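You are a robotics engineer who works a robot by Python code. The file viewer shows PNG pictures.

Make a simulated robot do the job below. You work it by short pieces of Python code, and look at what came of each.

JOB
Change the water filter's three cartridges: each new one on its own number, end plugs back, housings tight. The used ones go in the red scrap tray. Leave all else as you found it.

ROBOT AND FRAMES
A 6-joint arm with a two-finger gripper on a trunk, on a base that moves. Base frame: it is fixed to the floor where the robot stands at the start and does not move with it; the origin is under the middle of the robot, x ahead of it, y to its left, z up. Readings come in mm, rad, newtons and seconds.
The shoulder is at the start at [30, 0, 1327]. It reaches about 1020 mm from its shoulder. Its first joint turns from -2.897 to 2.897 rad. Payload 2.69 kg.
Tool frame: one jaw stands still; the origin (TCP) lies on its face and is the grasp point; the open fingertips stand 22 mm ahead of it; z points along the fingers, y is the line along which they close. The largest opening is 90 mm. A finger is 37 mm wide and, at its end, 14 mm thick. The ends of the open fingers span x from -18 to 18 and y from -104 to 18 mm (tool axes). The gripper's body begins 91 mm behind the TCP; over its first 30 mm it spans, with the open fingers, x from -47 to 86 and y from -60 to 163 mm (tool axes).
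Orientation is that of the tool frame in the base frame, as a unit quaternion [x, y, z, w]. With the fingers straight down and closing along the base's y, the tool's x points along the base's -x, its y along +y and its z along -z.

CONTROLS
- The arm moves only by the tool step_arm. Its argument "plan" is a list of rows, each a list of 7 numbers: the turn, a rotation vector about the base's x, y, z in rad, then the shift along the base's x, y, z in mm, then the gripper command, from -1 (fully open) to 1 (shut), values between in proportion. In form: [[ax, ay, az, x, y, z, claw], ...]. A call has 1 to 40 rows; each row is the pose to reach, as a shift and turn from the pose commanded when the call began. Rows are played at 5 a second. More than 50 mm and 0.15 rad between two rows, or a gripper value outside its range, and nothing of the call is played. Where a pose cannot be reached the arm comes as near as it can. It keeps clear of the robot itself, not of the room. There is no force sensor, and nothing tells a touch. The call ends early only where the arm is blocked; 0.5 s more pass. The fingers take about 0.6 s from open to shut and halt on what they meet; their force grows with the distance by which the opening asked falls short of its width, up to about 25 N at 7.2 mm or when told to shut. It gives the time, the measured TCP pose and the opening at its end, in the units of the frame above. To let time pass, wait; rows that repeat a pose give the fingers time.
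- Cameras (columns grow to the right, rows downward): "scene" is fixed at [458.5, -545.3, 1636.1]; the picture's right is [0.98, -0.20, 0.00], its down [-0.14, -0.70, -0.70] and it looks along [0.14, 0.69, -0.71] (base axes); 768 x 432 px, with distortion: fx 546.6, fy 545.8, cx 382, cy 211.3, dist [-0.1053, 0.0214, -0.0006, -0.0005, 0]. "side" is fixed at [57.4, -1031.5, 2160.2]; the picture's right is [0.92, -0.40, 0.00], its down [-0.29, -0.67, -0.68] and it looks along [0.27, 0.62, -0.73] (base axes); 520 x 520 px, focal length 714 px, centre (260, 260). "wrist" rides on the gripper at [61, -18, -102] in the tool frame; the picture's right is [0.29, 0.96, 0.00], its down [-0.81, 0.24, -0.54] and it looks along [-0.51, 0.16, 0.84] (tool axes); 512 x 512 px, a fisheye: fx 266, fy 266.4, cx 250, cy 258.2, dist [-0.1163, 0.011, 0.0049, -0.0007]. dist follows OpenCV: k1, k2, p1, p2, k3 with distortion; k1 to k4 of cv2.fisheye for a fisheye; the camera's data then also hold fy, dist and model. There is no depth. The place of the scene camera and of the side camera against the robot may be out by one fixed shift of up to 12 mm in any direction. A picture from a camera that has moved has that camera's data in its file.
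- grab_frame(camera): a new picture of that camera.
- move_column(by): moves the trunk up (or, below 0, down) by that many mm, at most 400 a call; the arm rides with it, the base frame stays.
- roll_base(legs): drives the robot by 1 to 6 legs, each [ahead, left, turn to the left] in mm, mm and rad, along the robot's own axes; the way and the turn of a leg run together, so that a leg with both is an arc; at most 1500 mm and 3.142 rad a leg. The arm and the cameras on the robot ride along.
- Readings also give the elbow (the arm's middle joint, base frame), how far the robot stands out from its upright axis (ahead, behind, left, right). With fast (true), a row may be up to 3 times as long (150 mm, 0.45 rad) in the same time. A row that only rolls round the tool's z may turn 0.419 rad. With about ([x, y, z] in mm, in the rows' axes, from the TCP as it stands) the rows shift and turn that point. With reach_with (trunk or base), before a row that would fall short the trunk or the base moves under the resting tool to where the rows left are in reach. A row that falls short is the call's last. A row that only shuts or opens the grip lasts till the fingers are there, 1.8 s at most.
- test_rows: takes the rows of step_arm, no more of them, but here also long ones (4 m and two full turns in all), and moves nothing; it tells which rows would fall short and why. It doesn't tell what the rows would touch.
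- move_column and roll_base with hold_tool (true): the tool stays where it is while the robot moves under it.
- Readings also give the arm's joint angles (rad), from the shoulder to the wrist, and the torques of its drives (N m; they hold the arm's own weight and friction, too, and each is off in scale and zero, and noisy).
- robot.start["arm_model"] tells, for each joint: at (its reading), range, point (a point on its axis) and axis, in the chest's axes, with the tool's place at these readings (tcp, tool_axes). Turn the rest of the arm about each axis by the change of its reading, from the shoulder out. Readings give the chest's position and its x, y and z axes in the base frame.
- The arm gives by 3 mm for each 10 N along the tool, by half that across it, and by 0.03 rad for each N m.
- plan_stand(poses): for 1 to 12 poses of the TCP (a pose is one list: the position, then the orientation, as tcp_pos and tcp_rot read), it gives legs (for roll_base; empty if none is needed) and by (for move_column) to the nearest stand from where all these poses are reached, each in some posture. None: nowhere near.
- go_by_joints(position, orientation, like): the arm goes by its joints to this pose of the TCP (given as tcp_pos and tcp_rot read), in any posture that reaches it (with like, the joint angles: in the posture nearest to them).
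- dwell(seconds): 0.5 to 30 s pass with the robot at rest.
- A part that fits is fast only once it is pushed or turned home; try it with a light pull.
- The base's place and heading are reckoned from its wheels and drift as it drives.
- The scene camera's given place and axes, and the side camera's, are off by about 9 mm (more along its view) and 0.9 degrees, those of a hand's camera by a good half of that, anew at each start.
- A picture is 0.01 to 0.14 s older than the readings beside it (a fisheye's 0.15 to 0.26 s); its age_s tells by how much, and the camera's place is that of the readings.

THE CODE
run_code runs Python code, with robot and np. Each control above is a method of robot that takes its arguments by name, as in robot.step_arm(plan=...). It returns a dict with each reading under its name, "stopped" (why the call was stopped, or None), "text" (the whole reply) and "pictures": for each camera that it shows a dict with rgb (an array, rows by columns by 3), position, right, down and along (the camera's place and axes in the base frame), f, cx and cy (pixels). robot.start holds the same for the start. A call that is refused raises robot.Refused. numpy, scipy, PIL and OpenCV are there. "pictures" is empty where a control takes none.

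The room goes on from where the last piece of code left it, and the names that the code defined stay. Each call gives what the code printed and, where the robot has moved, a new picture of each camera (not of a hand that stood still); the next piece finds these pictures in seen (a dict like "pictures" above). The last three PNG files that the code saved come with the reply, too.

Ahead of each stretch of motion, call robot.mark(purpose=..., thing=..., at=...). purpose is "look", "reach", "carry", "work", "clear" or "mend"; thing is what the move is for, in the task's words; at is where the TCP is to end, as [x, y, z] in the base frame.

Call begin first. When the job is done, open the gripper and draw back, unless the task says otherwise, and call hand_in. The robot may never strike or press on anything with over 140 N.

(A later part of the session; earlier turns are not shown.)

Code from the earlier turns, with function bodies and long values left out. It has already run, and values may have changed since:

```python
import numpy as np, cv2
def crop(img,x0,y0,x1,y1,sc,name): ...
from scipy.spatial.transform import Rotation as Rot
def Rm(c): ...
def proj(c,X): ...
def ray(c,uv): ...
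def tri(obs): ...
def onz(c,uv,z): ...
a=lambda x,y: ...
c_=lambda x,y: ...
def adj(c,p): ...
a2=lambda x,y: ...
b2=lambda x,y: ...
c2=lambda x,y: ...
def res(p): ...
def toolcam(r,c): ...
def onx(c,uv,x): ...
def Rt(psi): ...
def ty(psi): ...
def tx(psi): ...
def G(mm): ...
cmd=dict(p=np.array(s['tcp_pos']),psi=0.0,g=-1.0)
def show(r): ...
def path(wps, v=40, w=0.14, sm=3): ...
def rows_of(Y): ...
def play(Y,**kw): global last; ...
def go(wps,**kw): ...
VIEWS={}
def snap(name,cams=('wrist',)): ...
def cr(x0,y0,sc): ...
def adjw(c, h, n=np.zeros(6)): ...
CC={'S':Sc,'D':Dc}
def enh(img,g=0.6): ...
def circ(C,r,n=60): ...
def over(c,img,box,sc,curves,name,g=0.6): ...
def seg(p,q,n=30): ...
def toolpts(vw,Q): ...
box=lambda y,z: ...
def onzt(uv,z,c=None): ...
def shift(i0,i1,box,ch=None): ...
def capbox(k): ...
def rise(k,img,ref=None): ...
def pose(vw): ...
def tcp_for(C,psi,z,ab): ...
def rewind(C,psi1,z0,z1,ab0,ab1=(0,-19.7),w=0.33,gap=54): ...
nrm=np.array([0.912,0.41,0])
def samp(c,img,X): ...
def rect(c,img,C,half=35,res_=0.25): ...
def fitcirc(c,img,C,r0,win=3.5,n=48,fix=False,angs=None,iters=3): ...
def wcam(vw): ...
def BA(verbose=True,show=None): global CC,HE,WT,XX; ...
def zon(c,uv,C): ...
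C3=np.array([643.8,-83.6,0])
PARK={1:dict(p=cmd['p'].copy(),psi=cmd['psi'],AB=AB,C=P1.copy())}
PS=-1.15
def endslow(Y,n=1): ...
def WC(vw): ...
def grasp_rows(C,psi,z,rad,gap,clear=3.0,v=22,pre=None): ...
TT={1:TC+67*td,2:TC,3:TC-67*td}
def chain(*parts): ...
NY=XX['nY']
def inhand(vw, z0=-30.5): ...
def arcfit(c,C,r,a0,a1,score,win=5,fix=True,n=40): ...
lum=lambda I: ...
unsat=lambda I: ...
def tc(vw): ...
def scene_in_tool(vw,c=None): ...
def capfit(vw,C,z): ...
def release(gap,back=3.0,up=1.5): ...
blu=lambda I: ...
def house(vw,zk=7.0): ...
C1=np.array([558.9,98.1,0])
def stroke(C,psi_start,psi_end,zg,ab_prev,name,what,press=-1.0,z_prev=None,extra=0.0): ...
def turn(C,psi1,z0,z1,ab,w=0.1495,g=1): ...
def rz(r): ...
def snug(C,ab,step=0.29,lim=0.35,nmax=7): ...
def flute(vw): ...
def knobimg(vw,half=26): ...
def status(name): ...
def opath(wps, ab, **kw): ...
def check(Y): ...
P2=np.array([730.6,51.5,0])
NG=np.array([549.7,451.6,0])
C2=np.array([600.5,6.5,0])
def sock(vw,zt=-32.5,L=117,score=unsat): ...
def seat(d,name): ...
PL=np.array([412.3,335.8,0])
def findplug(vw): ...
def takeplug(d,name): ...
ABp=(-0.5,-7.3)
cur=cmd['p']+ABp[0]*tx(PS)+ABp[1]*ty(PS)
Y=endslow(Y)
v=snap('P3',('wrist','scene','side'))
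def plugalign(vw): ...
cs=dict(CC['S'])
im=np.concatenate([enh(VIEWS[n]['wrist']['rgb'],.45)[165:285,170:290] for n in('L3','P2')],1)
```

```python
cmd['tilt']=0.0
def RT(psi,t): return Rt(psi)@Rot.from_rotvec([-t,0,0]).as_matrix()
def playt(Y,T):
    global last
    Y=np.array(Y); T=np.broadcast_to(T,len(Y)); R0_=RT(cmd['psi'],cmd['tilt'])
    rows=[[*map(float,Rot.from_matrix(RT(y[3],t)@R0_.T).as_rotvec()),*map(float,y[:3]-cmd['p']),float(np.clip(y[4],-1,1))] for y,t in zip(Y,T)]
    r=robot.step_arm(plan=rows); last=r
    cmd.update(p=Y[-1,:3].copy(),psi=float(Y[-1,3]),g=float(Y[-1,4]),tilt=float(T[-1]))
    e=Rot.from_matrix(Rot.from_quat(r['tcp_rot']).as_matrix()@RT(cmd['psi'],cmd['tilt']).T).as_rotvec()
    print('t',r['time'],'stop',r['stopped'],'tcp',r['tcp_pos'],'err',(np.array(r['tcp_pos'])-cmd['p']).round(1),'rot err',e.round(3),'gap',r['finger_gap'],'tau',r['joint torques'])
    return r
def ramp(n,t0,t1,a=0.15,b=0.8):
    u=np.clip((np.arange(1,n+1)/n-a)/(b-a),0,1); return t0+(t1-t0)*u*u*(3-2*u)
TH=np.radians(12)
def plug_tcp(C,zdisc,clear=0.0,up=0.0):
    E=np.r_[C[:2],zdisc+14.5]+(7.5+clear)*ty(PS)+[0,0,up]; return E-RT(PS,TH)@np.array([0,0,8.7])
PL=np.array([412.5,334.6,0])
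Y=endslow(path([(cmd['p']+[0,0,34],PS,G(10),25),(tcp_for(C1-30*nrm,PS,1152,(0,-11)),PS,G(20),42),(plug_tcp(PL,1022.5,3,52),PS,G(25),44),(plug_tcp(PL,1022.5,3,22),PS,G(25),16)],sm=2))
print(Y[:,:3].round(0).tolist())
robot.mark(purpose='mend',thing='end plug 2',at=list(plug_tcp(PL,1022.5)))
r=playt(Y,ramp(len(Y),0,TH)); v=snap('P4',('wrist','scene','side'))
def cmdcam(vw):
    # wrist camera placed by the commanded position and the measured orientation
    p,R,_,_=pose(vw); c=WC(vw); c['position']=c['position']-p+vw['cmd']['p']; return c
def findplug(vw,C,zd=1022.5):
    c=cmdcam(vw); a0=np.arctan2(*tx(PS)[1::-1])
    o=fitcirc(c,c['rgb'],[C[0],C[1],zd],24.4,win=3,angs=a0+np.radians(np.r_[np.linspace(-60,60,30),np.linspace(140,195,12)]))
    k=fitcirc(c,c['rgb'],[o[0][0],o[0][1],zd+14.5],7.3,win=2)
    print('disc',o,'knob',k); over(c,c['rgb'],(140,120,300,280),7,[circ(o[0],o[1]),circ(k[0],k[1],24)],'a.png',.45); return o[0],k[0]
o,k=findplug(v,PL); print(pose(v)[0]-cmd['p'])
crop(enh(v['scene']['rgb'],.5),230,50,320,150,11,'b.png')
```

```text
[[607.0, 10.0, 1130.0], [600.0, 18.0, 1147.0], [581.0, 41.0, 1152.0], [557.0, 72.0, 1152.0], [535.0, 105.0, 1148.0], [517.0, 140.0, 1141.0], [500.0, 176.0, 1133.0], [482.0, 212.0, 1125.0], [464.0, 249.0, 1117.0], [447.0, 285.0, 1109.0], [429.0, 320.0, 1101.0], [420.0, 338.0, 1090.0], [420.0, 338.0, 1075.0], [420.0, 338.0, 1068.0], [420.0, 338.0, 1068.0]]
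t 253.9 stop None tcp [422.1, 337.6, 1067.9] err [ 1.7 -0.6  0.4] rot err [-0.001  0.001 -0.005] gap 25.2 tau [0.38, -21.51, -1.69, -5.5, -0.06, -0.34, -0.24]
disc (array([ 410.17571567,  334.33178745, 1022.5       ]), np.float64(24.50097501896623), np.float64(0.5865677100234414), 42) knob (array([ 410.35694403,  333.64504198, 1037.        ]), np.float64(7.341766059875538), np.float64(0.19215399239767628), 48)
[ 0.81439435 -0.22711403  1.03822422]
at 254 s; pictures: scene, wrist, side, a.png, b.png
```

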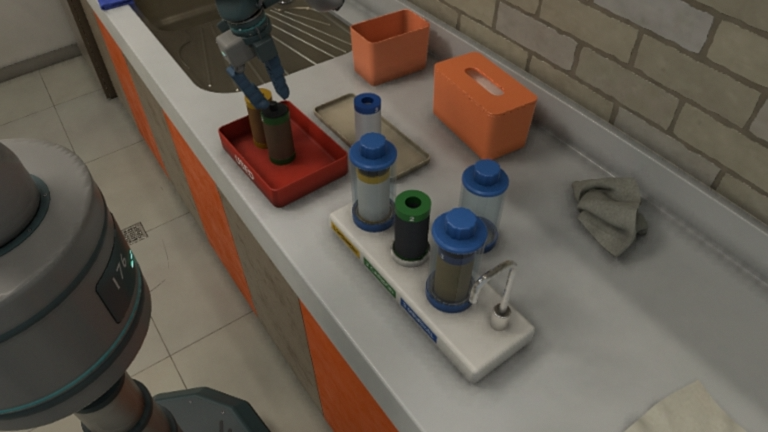

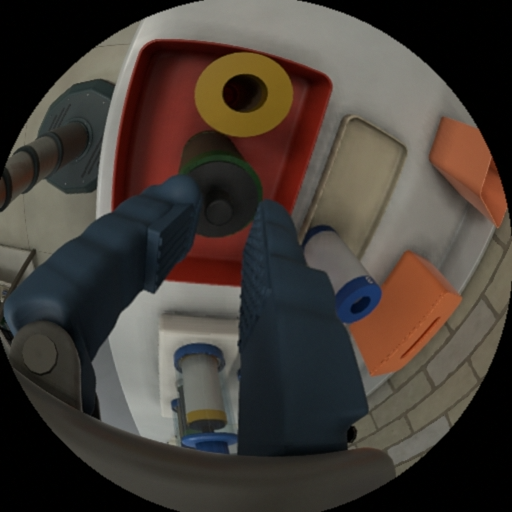

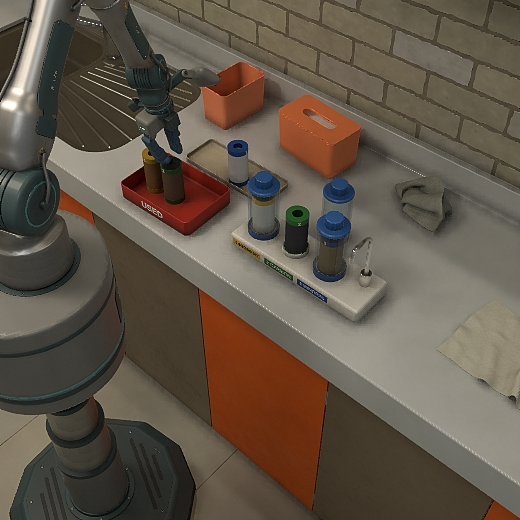

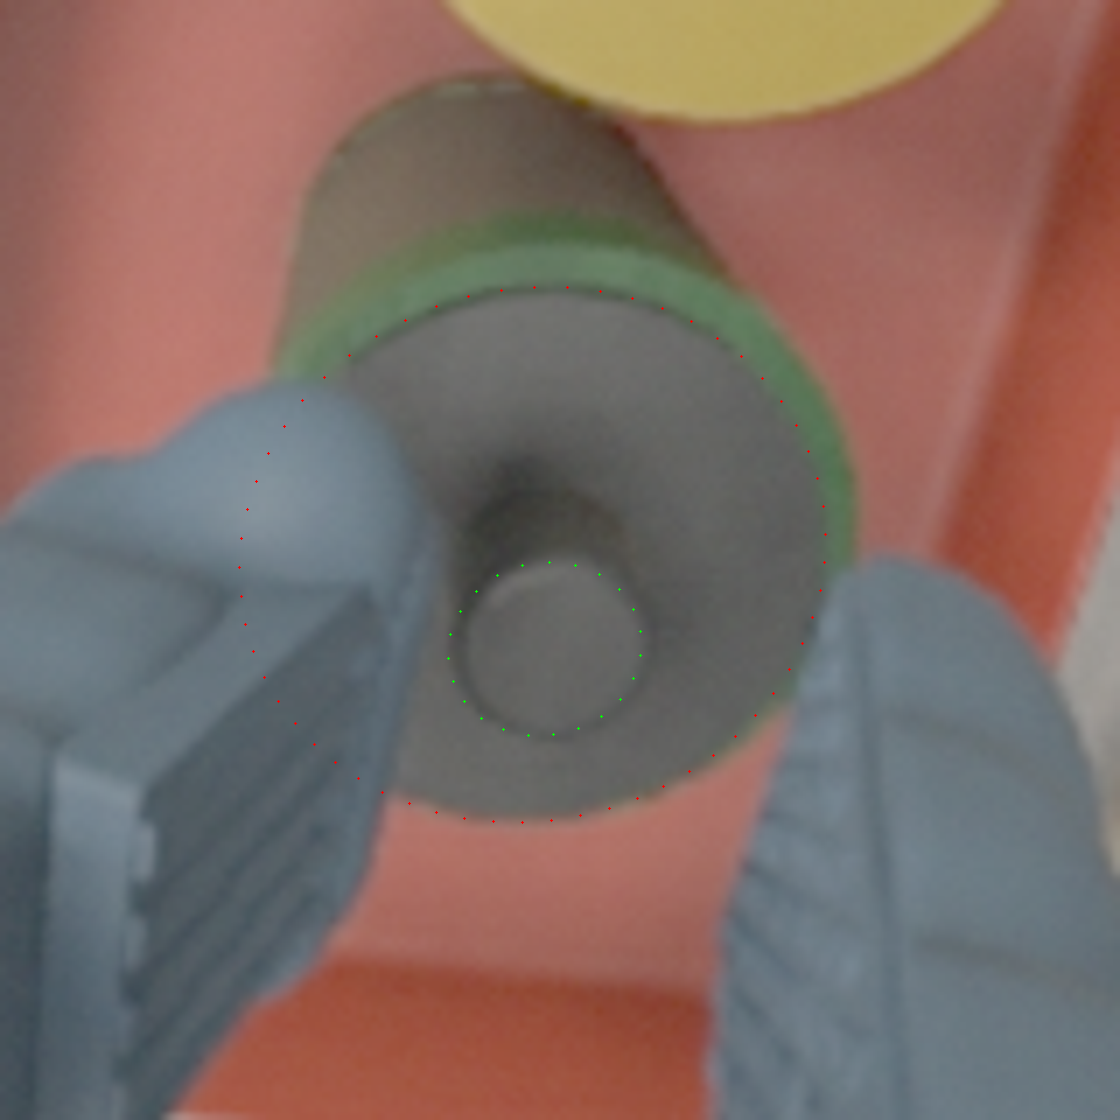

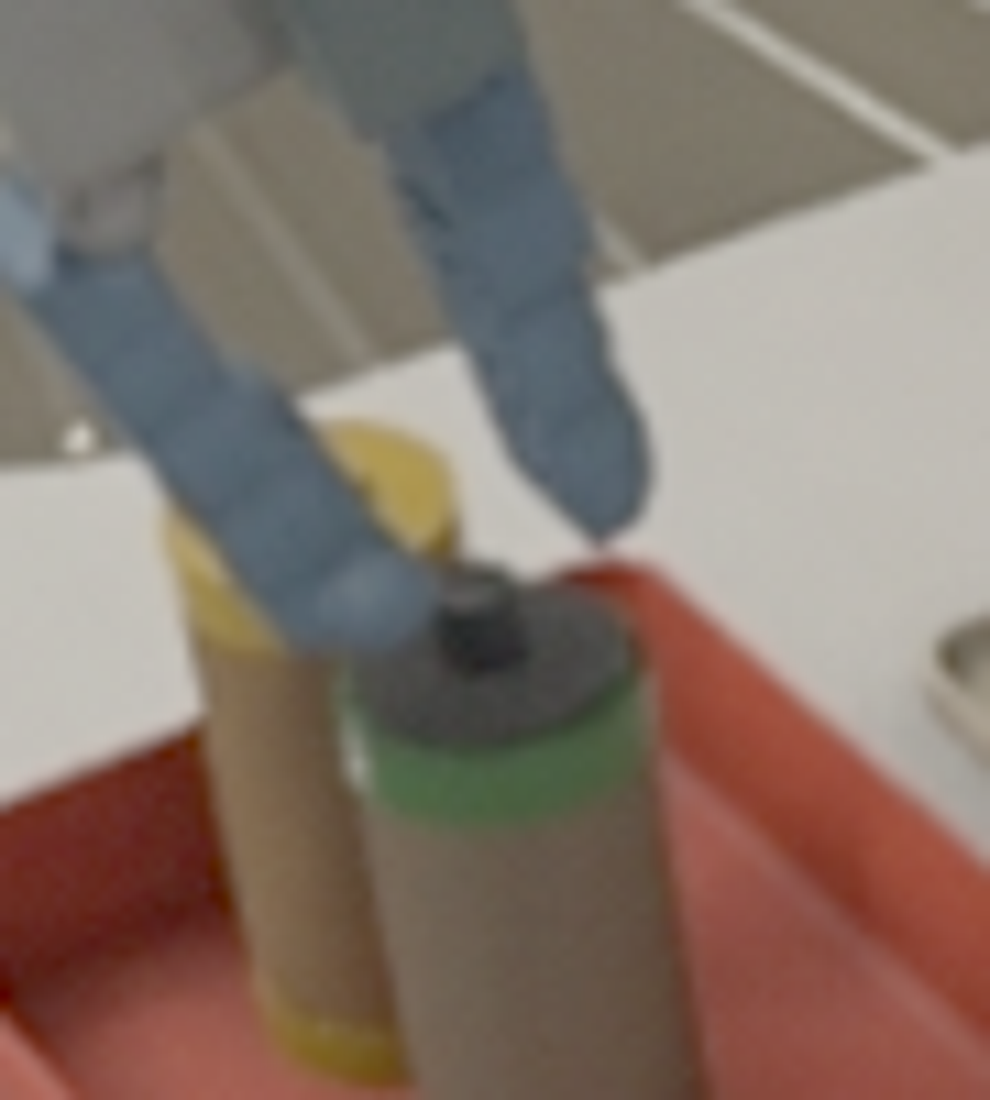

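```python
def takeplug(PL,name):
    Y=np.array([np.r_[plug_tcp(PL,1022.5,c_,u_),PS,G(g_)] for c_,u_,g_ in((2.5,15,25),(2,7,24),(1.2,2,22),(0.2,-0.8,21),(0.2,-0.8,21))])
    playt(Y,TH)
    r=playt([np.r_[cmd['p'],PS,G(10.5)]],TH); v=snap(name,('wrist','scene')); return v
PL=np.array([410.3,334.0,0])
v=takeplug(PL,'P5')
robot.mark(purpose='carry',thing='end plug 2',at=list(plug_tcp(C2,1061.7)))
if last['finger_gap']>13:
    e=cmd['p'].copy(); playt([np.r_[e+[0,0,dz],PS,cmd['g']] for dz in(3,8,12)],TH); v=snap('P6',('wrist','scene'))
im=np.concatenate([enh(VIEWS[n]['wrist']['rgb'],.45)[165:285,170:290] for n in('P5','P6') if n in VIEWS],1); crop(im,0,0,im.shape[1],120,6.5,'a.png')
crop(enh(v['scene']['rgb'],.5),240,60,310,140,14,'b.png')
```

```text
t 255.0 stop None tcp [416.3, 335.9, 1046.4] err [ 0.6 -0.5  1.7] rot err [-0.002  0.006 -0.004] gap 21.3 tau [-0.38, -22.39, -1.58, -4.31, -0.2, -0.24, -0.11]
t 256.2 stop None tcp [416.5, 335.8, 1046.2] err [ 0.8 -0.6  1.5] rot err [-0.002  0.006 -0.004] gap 14.5 tau [-0.25, -21.15, -1.22, -5.24, -0.04, 0.08, -0.21]
t 257.3 stop None tcp [416.6, 336.0, 1057.7] err [ 0.9 -0.4  1. ] rot err [-0.007  0.007 -0.005] gap 14.5 tau [-1.16, -22.85, -0.95, -5.21, -0.07, -0.18, -0.19]
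at 257 s; pictures: scene, wrist, side, a.png, b.png
```

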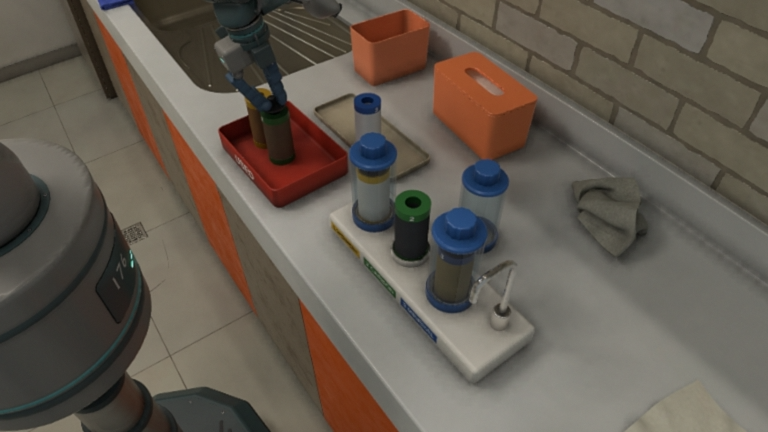

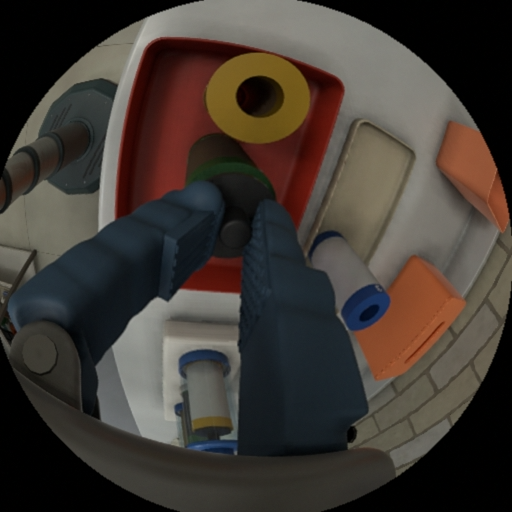

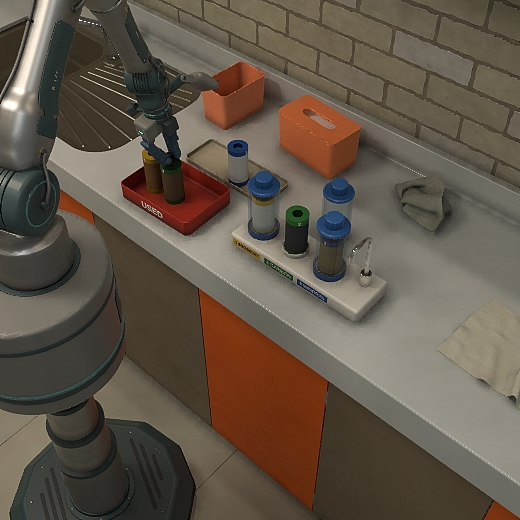

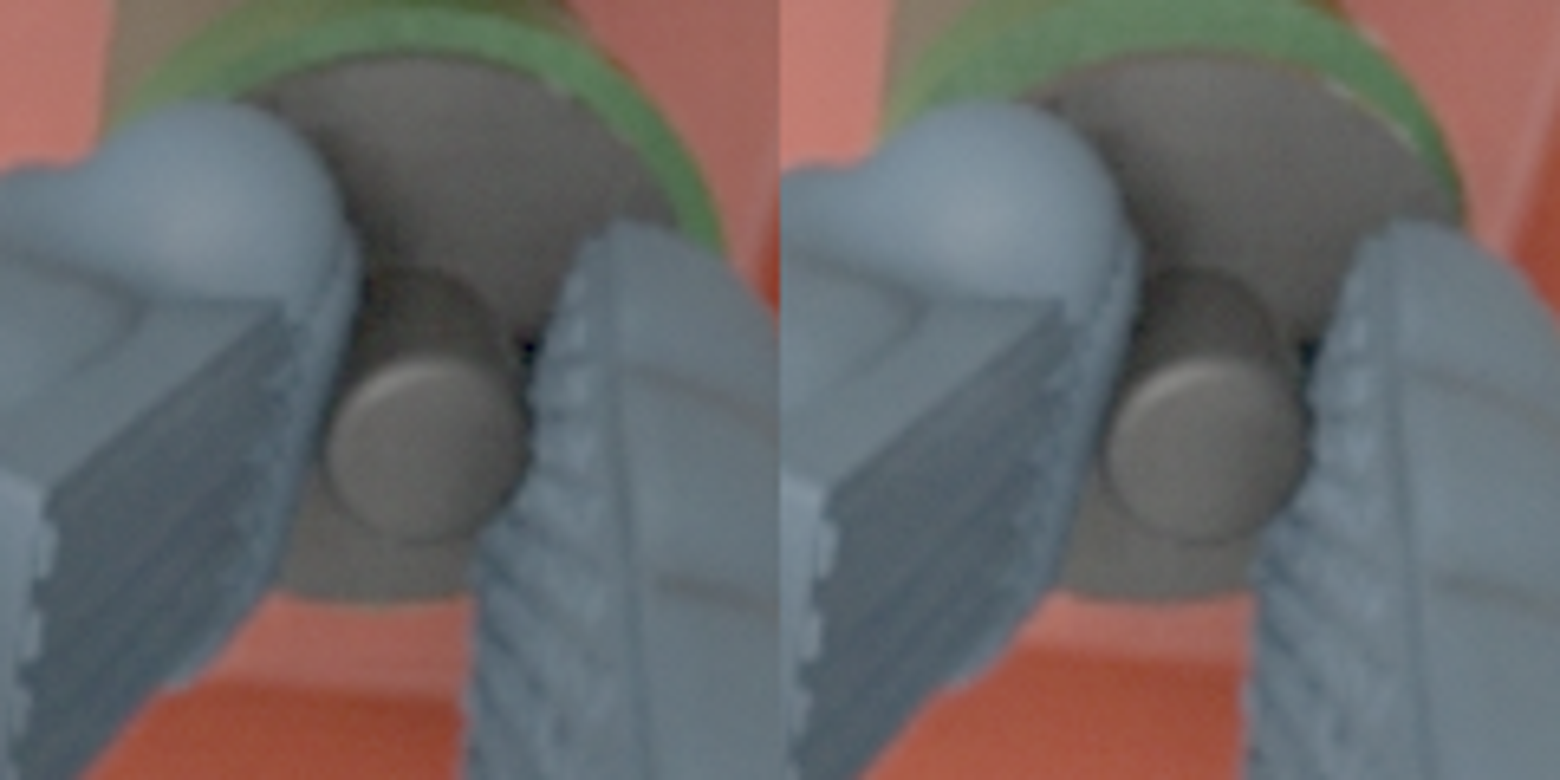

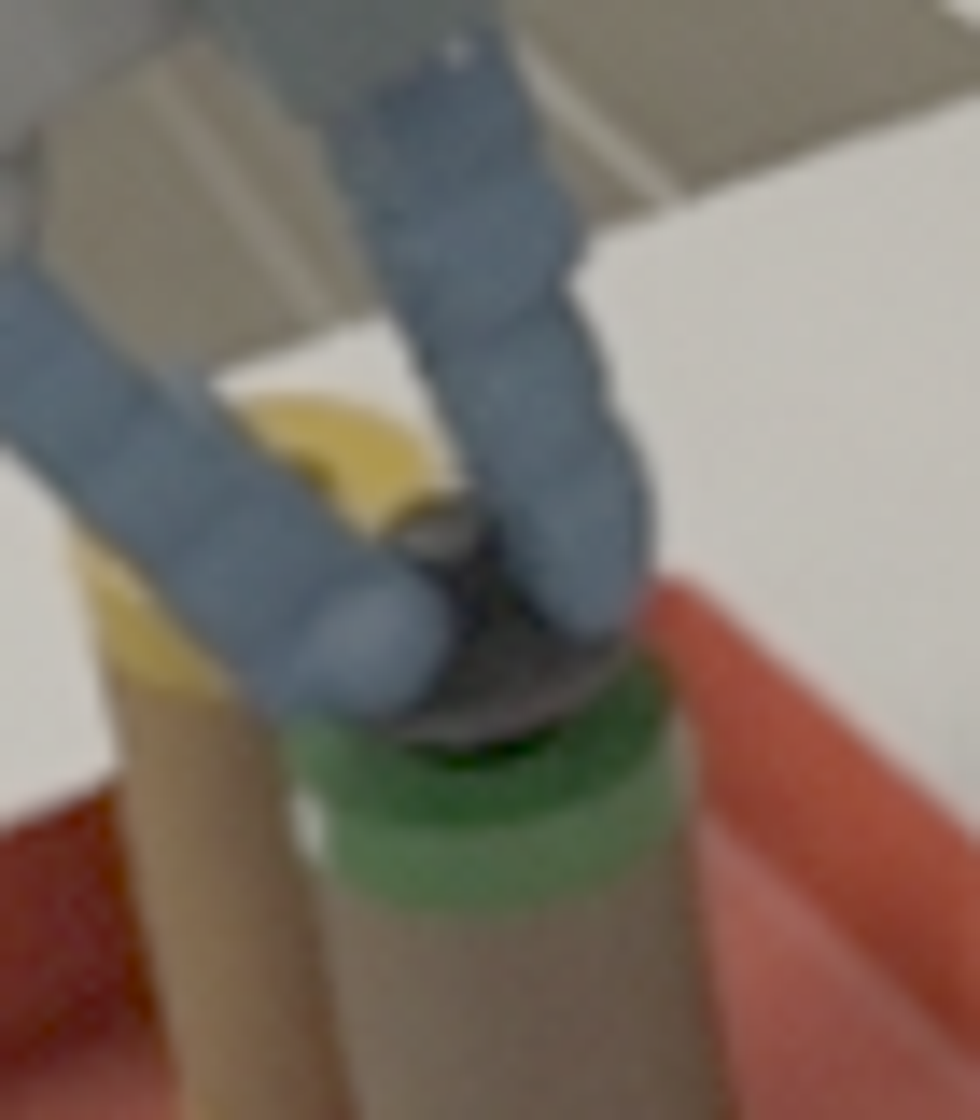

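```python
c=WC(VIEWS['P3']); a0=np.arctan2(*tx(PS)[1::-1]); print('bore from wrist',fitcirc(c,c['rgb'],[601.5,6.5,1059.3],12.4,win=3,angs=a0+np.radians(np.linspace(-80,80,30)),fix=True))
B2=np.array([601.5,6.8,0]); gp=cmd['g']
def carryplug(PL,B,via):
    off=plug_tcp(PL,1022.5)-np.r_[PL[:2],0]; off[2]=0
    Y=endslow(path([(np.r_[cmd['p'][:2],1095],PS,gp,20)]+[(np.r_[w[:2],z]+off,PS,gp,42) for w,z in via]+[(np.r_[B[:2],1172]+off,PS,gp,42),(np.r_[B[:2],1117]+off,PS,gp,18)]))
    print(Y[:,:3].round(0).tolist()); return playt(Y,TH)
r=carryplug(PL,B2,[(np.array([505,185]),1170)]); v=snap('P7',('wrist','scene','side'))
def plugalign(vw,B,score):
    c=WC(vw); p,R,_,_=pose(vw); a0=np.degrees(np.arctan2(*tx(PS)[1::-1]))
    zd=p[2]-(1046.2-1022.5); D=p-(plug_tcp(B,1022.5)-np.r_[B[:2],0])*[1,1,0]
    d1=arcfit(c,[D[0],D[1],zd-1],24.4,a0-55,a0+20,score,win=3)
    k=fitcirc(c,c['rgb'],[d1[0][0],d1[0][1],zd+14.5],7.3,win=2)
    t=fitcirc(c,c['rgb'],[B[0],B[1],1059.3],27,win=2.5,angs=np.radians(a0+np.linspace(-100,45,50)),fix=True)
    over(c,c['rgb'],(160,125,300,280),8,[circ(d1[0],24.4),circ(k[0],k[1],24),circ(t[0],27),circ(t[0]-[0,0,14],27),circ(t[0],12.4)],'a.png',.5)
    print('disc',d1,'knob',k,'cartridge',t); return d1[0],k[0],t[0]
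d1,k,t=plugalign(v,B2,lambda I:I[...,1]-I[...,2]); print(pose(v)[0]-cmd['p'])
crop(enh(v['scene']['rgb']),375,130,450,230,11,'b.png')
cs=dict(CC['S']); cs['rgb']=v['scene']['rgb']; print('disc (scene)',arcfit(cs,[601,6.5,pose(v)[0][2]-26.5],24.5,190,370,lum))
```

```text
bore from wrist None
[[416.0, 336.0, 1063.0], [416.0, 336.0, 1076.0], [422.0, 326.0, 1094.0], [436.0, 305.0, 1111.0], [455.0, 274.0, 1126.0], [475.0, 243.0, 1142.0], [495.0, 211.0, 1157.0], [514.0, 178.0, 1166.0], [534.0, 144.0, 1170.0], [553.0, 108.0, 1171.0], [572.0, 73.0, 1171.0], [590.0, 40.0, 1171.0], [602.0, 19.0, 1164.0], [607.0, 9.0, 1151.0], [607.0, 9.0, 1134.0], [607.0, 9.0, 1123.0], [607.0, 9.0, 1117.0], [607.0, 9.0, 1117.0]]
t 261.7 stop None tcp [606.8, 7.6, 1116.9] err [ 0.1 -1.5 -0.1] rot err [-0.002 -0.001 -0.003] gap 14.5 tau [-0.09, -23.06, -0.82, -7.76, 0.04, -0.46, -0.01]
disc (array([ 601.23,    7.1 , 1092.88]), np.float64(24.4), 0.1) knob (array([ 603.08251812,    7.01927814, 1108.37817382]), np.float64(7.5547698886692105), np.float64(0.22338076360785664), 48) cartridge (array([ 600.67918143,    8.35891636, 1059.3       ]), np.float64(26.99939977985038), np.float64(0.28526699437809455), 50)
[ 0.07505406 -0.9602072   0.57817382]
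disc (scene) (array([ 602.55,    7.85, 1091.08]), np.float64(24.5), 1.02)
at 262 s; pictures: scene, wrist, side, a.png, b.png
```

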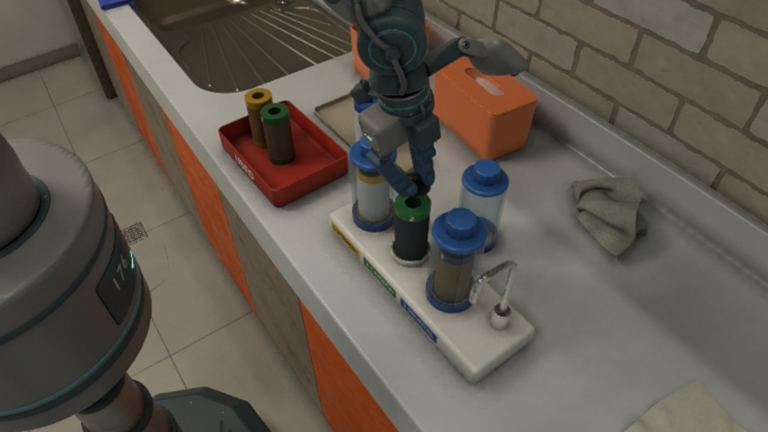

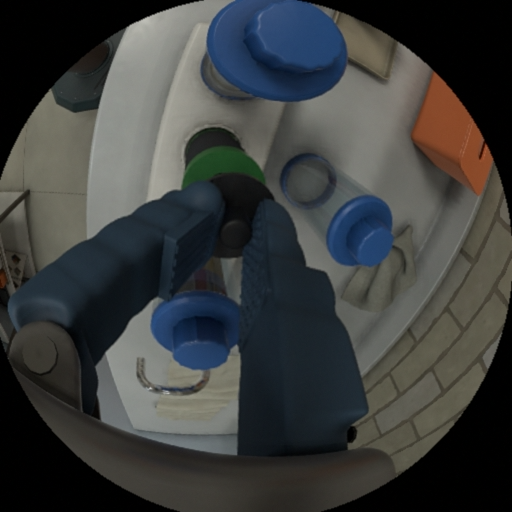

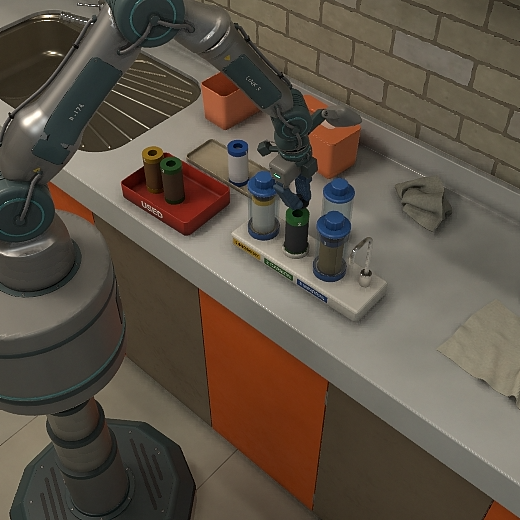

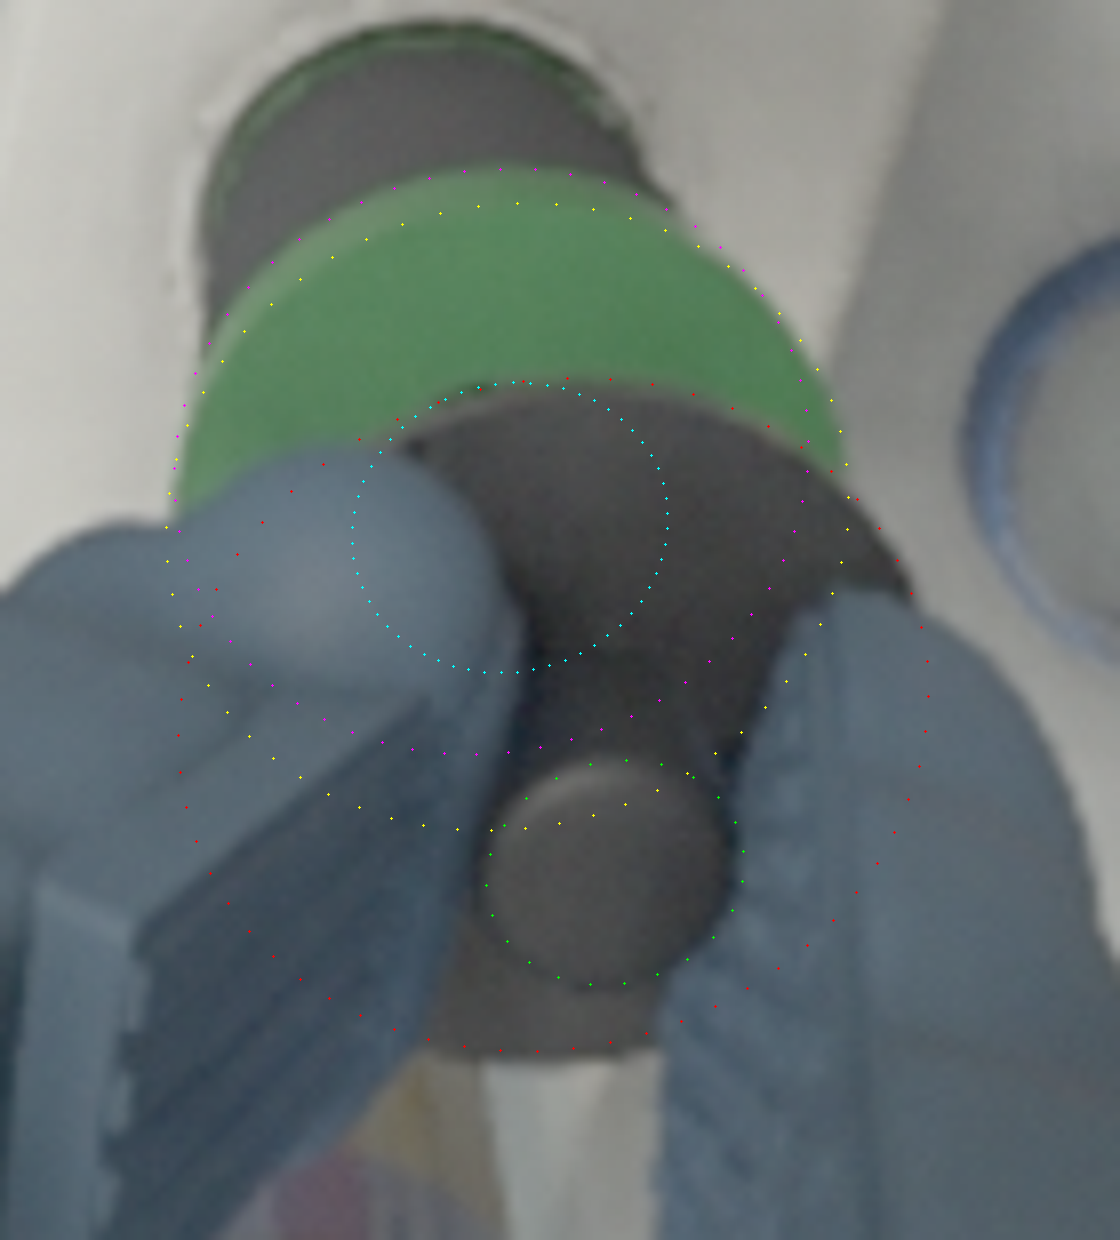

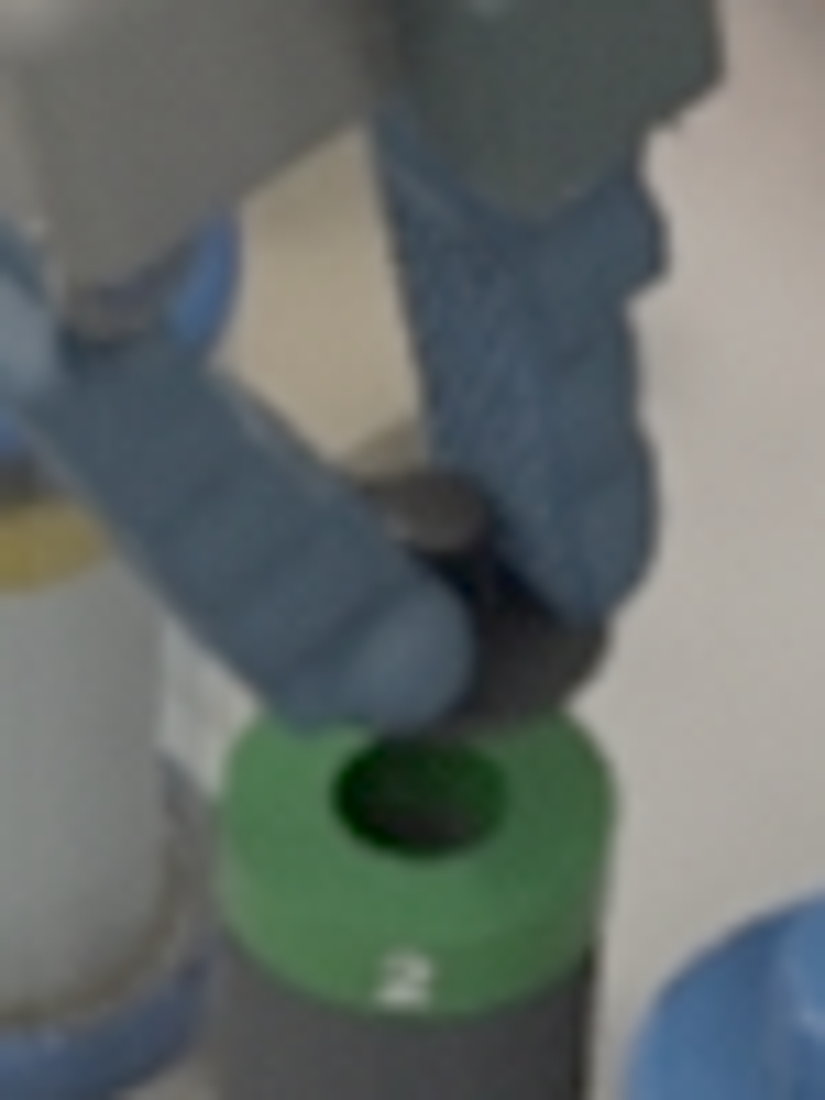

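```python
import inspect
print(cmd, TH, PS)
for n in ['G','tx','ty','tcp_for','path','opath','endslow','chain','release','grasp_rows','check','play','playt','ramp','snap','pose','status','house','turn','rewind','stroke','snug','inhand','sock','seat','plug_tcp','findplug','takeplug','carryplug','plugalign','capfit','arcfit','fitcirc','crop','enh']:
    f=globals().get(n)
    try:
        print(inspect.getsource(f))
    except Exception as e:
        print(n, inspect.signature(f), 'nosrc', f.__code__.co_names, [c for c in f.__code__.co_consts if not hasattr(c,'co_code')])
```

```text
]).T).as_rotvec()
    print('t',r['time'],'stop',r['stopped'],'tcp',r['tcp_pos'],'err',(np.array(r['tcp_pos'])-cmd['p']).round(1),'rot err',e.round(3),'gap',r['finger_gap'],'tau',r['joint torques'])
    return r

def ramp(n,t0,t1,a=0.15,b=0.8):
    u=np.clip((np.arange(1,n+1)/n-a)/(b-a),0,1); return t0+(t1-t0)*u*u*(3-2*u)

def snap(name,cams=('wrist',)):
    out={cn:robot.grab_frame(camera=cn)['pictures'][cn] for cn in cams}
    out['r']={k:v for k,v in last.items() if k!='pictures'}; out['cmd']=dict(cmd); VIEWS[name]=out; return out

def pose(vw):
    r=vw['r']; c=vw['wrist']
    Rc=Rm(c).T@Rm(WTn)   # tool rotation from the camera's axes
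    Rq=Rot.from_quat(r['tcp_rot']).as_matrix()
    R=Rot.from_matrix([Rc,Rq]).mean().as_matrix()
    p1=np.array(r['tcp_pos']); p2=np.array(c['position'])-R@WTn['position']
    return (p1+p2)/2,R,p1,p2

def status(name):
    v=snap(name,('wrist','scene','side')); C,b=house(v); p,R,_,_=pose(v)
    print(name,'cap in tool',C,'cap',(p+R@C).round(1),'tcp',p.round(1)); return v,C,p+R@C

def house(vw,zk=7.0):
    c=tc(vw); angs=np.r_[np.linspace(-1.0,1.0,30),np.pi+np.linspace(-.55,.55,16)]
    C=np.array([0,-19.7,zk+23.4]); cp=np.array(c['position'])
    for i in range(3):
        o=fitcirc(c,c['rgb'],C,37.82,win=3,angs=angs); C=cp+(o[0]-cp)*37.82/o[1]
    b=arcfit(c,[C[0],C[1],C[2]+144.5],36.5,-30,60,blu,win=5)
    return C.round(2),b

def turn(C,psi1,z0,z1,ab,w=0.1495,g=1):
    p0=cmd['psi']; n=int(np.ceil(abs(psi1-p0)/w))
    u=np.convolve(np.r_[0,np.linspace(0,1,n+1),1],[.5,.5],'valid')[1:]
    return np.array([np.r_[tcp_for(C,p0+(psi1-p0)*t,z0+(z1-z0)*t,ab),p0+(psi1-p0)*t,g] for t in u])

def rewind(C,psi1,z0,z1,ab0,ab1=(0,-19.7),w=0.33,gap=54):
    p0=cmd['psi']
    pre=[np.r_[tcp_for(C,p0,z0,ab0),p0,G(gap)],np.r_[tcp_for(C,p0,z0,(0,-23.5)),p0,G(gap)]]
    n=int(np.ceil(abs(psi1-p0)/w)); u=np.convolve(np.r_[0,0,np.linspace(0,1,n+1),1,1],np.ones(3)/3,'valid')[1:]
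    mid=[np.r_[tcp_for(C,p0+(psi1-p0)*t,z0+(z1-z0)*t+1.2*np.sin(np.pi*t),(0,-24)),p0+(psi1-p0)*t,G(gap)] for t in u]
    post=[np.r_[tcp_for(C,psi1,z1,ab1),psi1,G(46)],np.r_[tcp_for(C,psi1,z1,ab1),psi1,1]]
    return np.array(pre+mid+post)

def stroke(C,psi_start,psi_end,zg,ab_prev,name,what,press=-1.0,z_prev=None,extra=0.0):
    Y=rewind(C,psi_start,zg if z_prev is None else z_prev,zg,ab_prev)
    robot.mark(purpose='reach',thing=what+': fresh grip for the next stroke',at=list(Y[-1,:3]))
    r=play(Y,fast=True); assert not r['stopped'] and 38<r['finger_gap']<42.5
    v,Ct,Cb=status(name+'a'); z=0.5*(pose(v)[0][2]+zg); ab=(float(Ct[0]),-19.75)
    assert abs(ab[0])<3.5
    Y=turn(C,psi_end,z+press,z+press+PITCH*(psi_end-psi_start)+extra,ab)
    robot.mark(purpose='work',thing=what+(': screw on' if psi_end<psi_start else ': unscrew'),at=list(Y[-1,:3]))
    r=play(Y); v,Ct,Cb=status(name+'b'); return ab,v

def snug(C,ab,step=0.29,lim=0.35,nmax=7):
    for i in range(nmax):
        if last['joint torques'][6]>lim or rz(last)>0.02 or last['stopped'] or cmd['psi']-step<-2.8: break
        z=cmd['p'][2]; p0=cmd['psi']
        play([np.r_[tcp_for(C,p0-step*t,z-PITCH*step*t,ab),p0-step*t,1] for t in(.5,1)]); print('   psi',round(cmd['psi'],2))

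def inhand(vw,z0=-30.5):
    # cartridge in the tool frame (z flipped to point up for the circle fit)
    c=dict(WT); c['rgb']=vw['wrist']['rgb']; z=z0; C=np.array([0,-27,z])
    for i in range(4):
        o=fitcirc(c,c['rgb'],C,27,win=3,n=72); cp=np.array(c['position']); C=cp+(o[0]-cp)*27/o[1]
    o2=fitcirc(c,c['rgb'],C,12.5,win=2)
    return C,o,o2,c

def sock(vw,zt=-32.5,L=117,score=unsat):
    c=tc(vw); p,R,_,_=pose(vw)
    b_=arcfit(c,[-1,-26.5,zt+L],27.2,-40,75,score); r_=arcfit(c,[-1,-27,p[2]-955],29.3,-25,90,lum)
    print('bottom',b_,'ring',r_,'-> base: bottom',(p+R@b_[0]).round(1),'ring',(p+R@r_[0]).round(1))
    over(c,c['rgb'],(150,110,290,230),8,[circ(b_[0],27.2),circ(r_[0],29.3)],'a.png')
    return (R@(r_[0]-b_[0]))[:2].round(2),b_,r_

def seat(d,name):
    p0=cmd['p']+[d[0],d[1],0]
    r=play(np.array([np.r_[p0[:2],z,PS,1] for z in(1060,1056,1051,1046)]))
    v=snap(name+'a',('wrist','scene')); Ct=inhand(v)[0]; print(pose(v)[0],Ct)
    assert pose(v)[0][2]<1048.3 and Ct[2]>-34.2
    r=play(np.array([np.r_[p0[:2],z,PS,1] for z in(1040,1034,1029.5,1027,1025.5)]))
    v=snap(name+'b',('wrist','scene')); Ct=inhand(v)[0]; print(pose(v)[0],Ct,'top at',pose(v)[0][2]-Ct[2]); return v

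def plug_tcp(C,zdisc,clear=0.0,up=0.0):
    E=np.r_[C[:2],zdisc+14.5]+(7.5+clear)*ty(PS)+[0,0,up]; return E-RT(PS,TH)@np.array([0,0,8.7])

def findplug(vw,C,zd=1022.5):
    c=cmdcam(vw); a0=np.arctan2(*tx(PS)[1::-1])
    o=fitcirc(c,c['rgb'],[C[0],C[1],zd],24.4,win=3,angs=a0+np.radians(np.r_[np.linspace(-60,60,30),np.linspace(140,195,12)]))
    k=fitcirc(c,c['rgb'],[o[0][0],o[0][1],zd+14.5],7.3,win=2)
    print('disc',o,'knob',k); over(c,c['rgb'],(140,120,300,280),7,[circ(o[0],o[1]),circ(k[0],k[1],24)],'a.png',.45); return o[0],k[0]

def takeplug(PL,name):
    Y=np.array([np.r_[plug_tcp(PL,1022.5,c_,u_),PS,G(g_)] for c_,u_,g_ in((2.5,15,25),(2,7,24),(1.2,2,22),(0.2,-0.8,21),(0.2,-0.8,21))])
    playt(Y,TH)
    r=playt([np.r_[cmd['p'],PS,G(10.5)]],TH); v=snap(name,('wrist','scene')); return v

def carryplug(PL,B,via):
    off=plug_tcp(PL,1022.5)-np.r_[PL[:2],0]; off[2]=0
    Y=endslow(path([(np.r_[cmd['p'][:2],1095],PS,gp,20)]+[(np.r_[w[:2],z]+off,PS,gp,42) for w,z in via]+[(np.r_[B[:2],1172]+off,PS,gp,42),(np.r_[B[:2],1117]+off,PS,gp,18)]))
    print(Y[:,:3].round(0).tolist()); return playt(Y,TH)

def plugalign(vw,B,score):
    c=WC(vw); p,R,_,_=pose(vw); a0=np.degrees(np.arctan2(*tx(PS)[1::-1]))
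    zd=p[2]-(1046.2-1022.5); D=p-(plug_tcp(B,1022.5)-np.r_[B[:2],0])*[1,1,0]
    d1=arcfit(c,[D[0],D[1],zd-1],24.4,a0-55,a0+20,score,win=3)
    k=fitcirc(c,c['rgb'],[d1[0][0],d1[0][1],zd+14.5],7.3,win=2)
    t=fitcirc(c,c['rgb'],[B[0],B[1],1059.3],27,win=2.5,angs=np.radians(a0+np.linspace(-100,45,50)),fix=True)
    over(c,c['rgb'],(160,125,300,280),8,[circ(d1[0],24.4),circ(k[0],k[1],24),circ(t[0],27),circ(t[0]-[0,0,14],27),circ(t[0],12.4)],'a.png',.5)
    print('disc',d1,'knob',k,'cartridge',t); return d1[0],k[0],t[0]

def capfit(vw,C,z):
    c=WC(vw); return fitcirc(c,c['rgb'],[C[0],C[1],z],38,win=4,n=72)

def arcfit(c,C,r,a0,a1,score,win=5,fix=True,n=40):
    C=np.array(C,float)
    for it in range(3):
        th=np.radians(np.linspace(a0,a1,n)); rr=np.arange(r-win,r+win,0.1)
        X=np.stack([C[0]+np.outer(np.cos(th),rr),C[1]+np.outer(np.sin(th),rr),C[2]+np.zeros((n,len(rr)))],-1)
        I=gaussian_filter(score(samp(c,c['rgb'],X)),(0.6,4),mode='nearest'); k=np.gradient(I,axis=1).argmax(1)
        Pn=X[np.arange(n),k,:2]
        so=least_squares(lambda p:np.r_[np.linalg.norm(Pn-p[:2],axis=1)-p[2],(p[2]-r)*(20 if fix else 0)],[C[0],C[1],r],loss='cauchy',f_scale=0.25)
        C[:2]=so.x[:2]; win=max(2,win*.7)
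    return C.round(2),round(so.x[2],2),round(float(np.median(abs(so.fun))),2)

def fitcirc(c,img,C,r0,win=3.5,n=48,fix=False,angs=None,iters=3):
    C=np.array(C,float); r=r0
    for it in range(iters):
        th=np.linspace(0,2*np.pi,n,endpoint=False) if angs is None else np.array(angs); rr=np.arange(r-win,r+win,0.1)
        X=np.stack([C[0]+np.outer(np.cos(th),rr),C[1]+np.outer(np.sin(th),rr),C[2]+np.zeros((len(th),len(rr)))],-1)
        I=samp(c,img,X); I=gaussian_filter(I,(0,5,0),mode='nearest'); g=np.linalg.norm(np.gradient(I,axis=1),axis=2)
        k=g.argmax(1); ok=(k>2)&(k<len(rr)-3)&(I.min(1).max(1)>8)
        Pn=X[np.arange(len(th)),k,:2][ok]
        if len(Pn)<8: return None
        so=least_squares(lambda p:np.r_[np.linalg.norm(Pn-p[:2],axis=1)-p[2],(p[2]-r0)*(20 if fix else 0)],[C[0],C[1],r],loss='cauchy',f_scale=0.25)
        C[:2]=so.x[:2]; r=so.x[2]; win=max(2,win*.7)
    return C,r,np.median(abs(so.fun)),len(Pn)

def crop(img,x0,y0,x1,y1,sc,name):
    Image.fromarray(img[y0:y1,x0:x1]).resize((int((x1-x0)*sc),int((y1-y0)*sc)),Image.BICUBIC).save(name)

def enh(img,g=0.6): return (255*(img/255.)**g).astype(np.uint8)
at 262 s; pictures: none, as the robot has not moved
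```

```python
print(cmd, TH, PS, gp, G(10.5))
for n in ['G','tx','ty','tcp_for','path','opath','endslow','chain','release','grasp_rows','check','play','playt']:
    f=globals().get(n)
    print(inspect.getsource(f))
print(list(VIEWS.keys()))
print(C1,C2,C3,TT,NB,P2)
```

```text
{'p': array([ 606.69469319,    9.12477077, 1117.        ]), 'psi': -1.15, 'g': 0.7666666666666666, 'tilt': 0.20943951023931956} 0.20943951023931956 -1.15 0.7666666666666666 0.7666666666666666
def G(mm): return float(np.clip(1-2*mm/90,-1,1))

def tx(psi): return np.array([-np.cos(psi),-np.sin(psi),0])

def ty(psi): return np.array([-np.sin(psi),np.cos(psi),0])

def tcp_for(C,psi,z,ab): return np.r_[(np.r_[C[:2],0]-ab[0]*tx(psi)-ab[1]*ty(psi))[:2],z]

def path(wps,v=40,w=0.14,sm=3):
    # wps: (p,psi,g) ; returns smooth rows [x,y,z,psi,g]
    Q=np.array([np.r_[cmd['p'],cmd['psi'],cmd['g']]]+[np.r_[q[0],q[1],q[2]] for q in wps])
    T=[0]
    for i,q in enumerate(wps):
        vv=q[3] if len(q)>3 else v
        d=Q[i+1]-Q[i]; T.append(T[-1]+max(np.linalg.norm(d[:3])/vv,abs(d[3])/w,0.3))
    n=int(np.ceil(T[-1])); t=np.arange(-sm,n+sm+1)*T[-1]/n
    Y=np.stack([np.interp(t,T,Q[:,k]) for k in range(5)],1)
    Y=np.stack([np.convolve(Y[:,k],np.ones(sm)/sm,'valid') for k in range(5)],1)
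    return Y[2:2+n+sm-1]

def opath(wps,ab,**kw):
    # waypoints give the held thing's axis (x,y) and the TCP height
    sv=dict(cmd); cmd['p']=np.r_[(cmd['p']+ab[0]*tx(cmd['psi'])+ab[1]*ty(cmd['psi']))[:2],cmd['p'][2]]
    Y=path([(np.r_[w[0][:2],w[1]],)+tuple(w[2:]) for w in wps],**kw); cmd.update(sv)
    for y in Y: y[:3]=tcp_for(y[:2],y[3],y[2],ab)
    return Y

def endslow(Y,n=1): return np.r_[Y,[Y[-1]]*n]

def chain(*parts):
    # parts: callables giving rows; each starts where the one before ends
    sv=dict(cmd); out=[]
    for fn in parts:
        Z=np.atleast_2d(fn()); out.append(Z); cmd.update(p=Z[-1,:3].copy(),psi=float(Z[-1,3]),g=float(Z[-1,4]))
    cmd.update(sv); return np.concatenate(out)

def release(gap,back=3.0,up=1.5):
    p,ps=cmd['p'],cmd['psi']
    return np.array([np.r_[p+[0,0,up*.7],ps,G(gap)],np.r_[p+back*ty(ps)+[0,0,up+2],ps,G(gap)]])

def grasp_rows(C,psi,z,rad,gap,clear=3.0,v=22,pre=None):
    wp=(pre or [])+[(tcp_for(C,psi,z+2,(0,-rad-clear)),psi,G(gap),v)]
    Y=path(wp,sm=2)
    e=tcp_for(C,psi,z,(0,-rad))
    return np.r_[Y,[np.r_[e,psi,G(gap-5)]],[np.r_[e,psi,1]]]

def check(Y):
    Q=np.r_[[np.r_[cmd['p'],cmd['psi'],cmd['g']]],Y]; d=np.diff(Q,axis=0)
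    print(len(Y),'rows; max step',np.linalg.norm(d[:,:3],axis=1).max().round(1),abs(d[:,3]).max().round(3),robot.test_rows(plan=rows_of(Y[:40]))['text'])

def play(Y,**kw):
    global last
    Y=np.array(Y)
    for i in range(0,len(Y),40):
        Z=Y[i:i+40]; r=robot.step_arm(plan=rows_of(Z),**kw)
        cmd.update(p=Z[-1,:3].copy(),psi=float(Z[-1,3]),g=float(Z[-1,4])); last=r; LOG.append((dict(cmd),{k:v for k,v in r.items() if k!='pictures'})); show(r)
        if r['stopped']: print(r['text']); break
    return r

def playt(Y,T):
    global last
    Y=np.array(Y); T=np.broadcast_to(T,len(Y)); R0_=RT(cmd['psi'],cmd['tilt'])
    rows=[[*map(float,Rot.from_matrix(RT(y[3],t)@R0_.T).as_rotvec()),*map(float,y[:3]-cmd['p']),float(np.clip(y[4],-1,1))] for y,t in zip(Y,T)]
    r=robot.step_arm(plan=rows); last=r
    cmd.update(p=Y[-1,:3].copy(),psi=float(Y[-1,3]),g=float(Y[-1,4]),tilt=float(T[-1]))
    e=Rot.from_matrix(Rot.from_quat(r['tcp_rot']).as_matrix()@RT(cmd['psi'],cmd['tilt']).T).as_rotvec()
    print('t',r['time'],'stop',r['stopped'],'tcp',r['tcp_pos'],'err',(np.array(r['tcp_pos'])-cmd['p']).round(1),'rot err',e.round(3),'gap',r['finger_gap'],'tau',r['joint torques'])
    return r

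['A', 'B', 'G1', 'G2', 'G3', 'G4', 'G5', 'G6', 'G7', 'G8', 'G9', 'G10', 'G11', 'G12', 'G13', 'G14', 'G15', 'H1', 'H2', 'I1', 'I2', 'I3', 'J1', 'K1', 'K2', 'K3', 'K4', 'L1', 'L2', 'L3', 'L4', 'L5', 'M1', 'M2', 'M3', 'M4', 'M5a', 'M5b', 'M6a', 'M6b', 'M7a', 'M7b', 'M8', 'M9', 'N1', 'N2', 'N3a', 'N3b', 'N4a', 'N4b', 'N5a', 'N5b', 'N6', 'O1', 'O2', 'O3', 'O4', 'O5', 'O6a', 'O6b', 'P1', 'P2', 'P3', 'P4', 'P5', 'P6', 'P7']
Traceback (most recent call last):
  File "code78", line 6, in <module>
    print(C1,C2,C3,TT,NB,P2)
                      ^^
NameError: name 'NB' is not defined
at 262 s; pictures: none, as the robot has not moved
```

```python
p0=cmd['p'][:2]+[-1.3,1.2]
Y=np.array([np.r_[p0,z,PS,gp] for z in(1112,1105,1098,1092,1087,1084.3)])
robot.mark(purpose='carry',thing='end plug 2 into the new cartridge 2',at=list(Y[-1,:3]))
r=playt(Y,TH)
v=snap('P8',('wrist','scene','side')); print(pose(v)[0])
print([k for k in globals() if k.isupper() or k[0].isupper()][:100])
```

```text
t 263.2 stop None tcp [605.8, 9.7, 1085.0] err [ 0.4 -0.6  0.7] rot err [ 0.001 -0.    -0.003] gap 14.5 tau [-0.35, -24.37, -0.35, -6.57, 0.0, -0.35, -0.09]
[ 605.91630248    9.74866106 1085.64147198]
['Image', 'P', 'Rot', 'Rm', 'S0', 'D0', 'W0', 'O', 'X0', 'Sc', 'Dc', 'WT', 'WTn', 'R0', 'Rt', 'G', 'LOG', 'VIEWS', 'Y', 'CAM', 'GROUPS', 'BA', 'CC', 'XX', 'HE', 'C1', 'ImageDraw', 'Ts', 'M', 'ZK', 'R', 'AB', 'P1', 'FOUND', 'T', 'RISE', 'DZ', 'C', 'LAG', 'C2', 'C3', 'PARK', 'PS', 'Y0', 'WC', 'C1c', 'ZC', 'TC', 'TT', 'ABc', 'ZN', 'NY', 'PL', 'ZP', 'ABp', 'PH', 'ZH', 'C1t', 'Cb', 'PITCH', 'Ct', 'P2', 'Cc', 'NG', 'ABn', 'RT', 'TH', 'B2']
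at 263 s; pictures: scene, wrist, side
```

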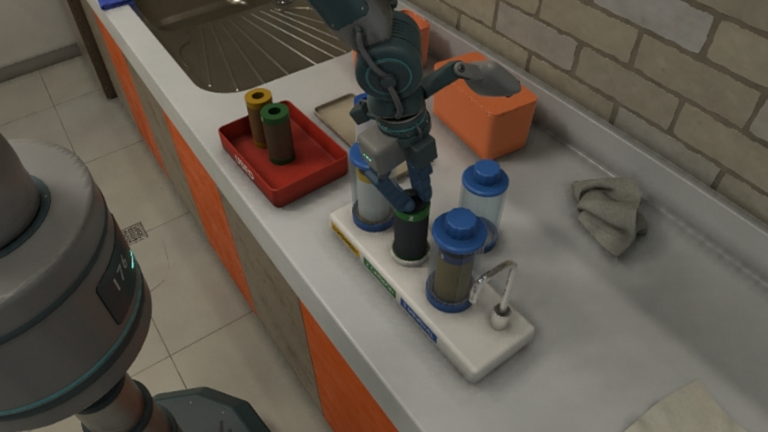

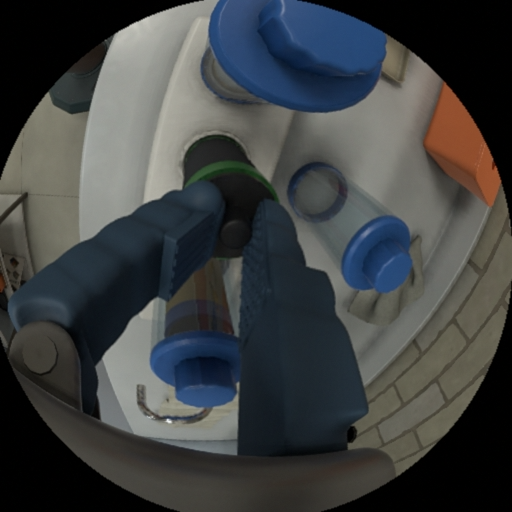

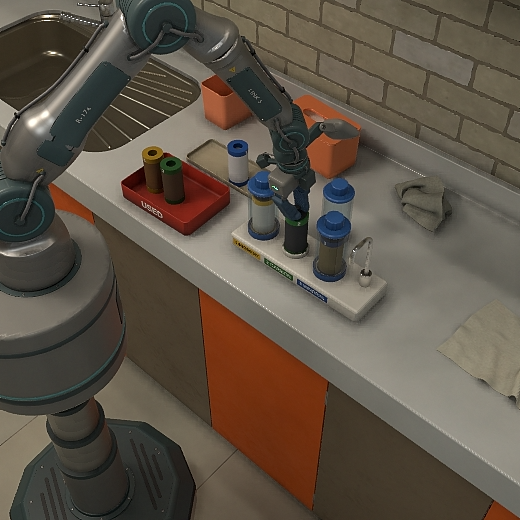

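```python
v=VIEWS['P8']; crop(enh(v['wrist']['rgb']),160,120,310,280,6,'a.png'); crop(enh(v['scene']['rgb']),370,160,460,270,8,'b.png')
print(C1,C2,C3,TT,P2,B2,NG,NY, PARK)
```

```text
[558.9  98.1   0. ] [600.5   6.5   0. ] [643.8 -83.6   0. ] {1: array([382.78246935, 393.81777425,   0.        ]), 2: array([412.60492834, 333.82093317,   0.        ]), 3: array([442.42738734, 273.82409209,   0.        ])} [730.6  51.5   0. ] [601.5   6.8   0. ] [549.7 451.6   0. ] [ 656.96264114  280.46141869 1018.24494832] {1: {'p': array([ 699.4138643 ,  154.40683508, 1075.        ]), 'psi': -0.3, 'AB': (0.5, -19.6), 'C': array([693.144, 135.83 ,   0.   ])}}
at 263 s; pictures: a.png, b.png
```

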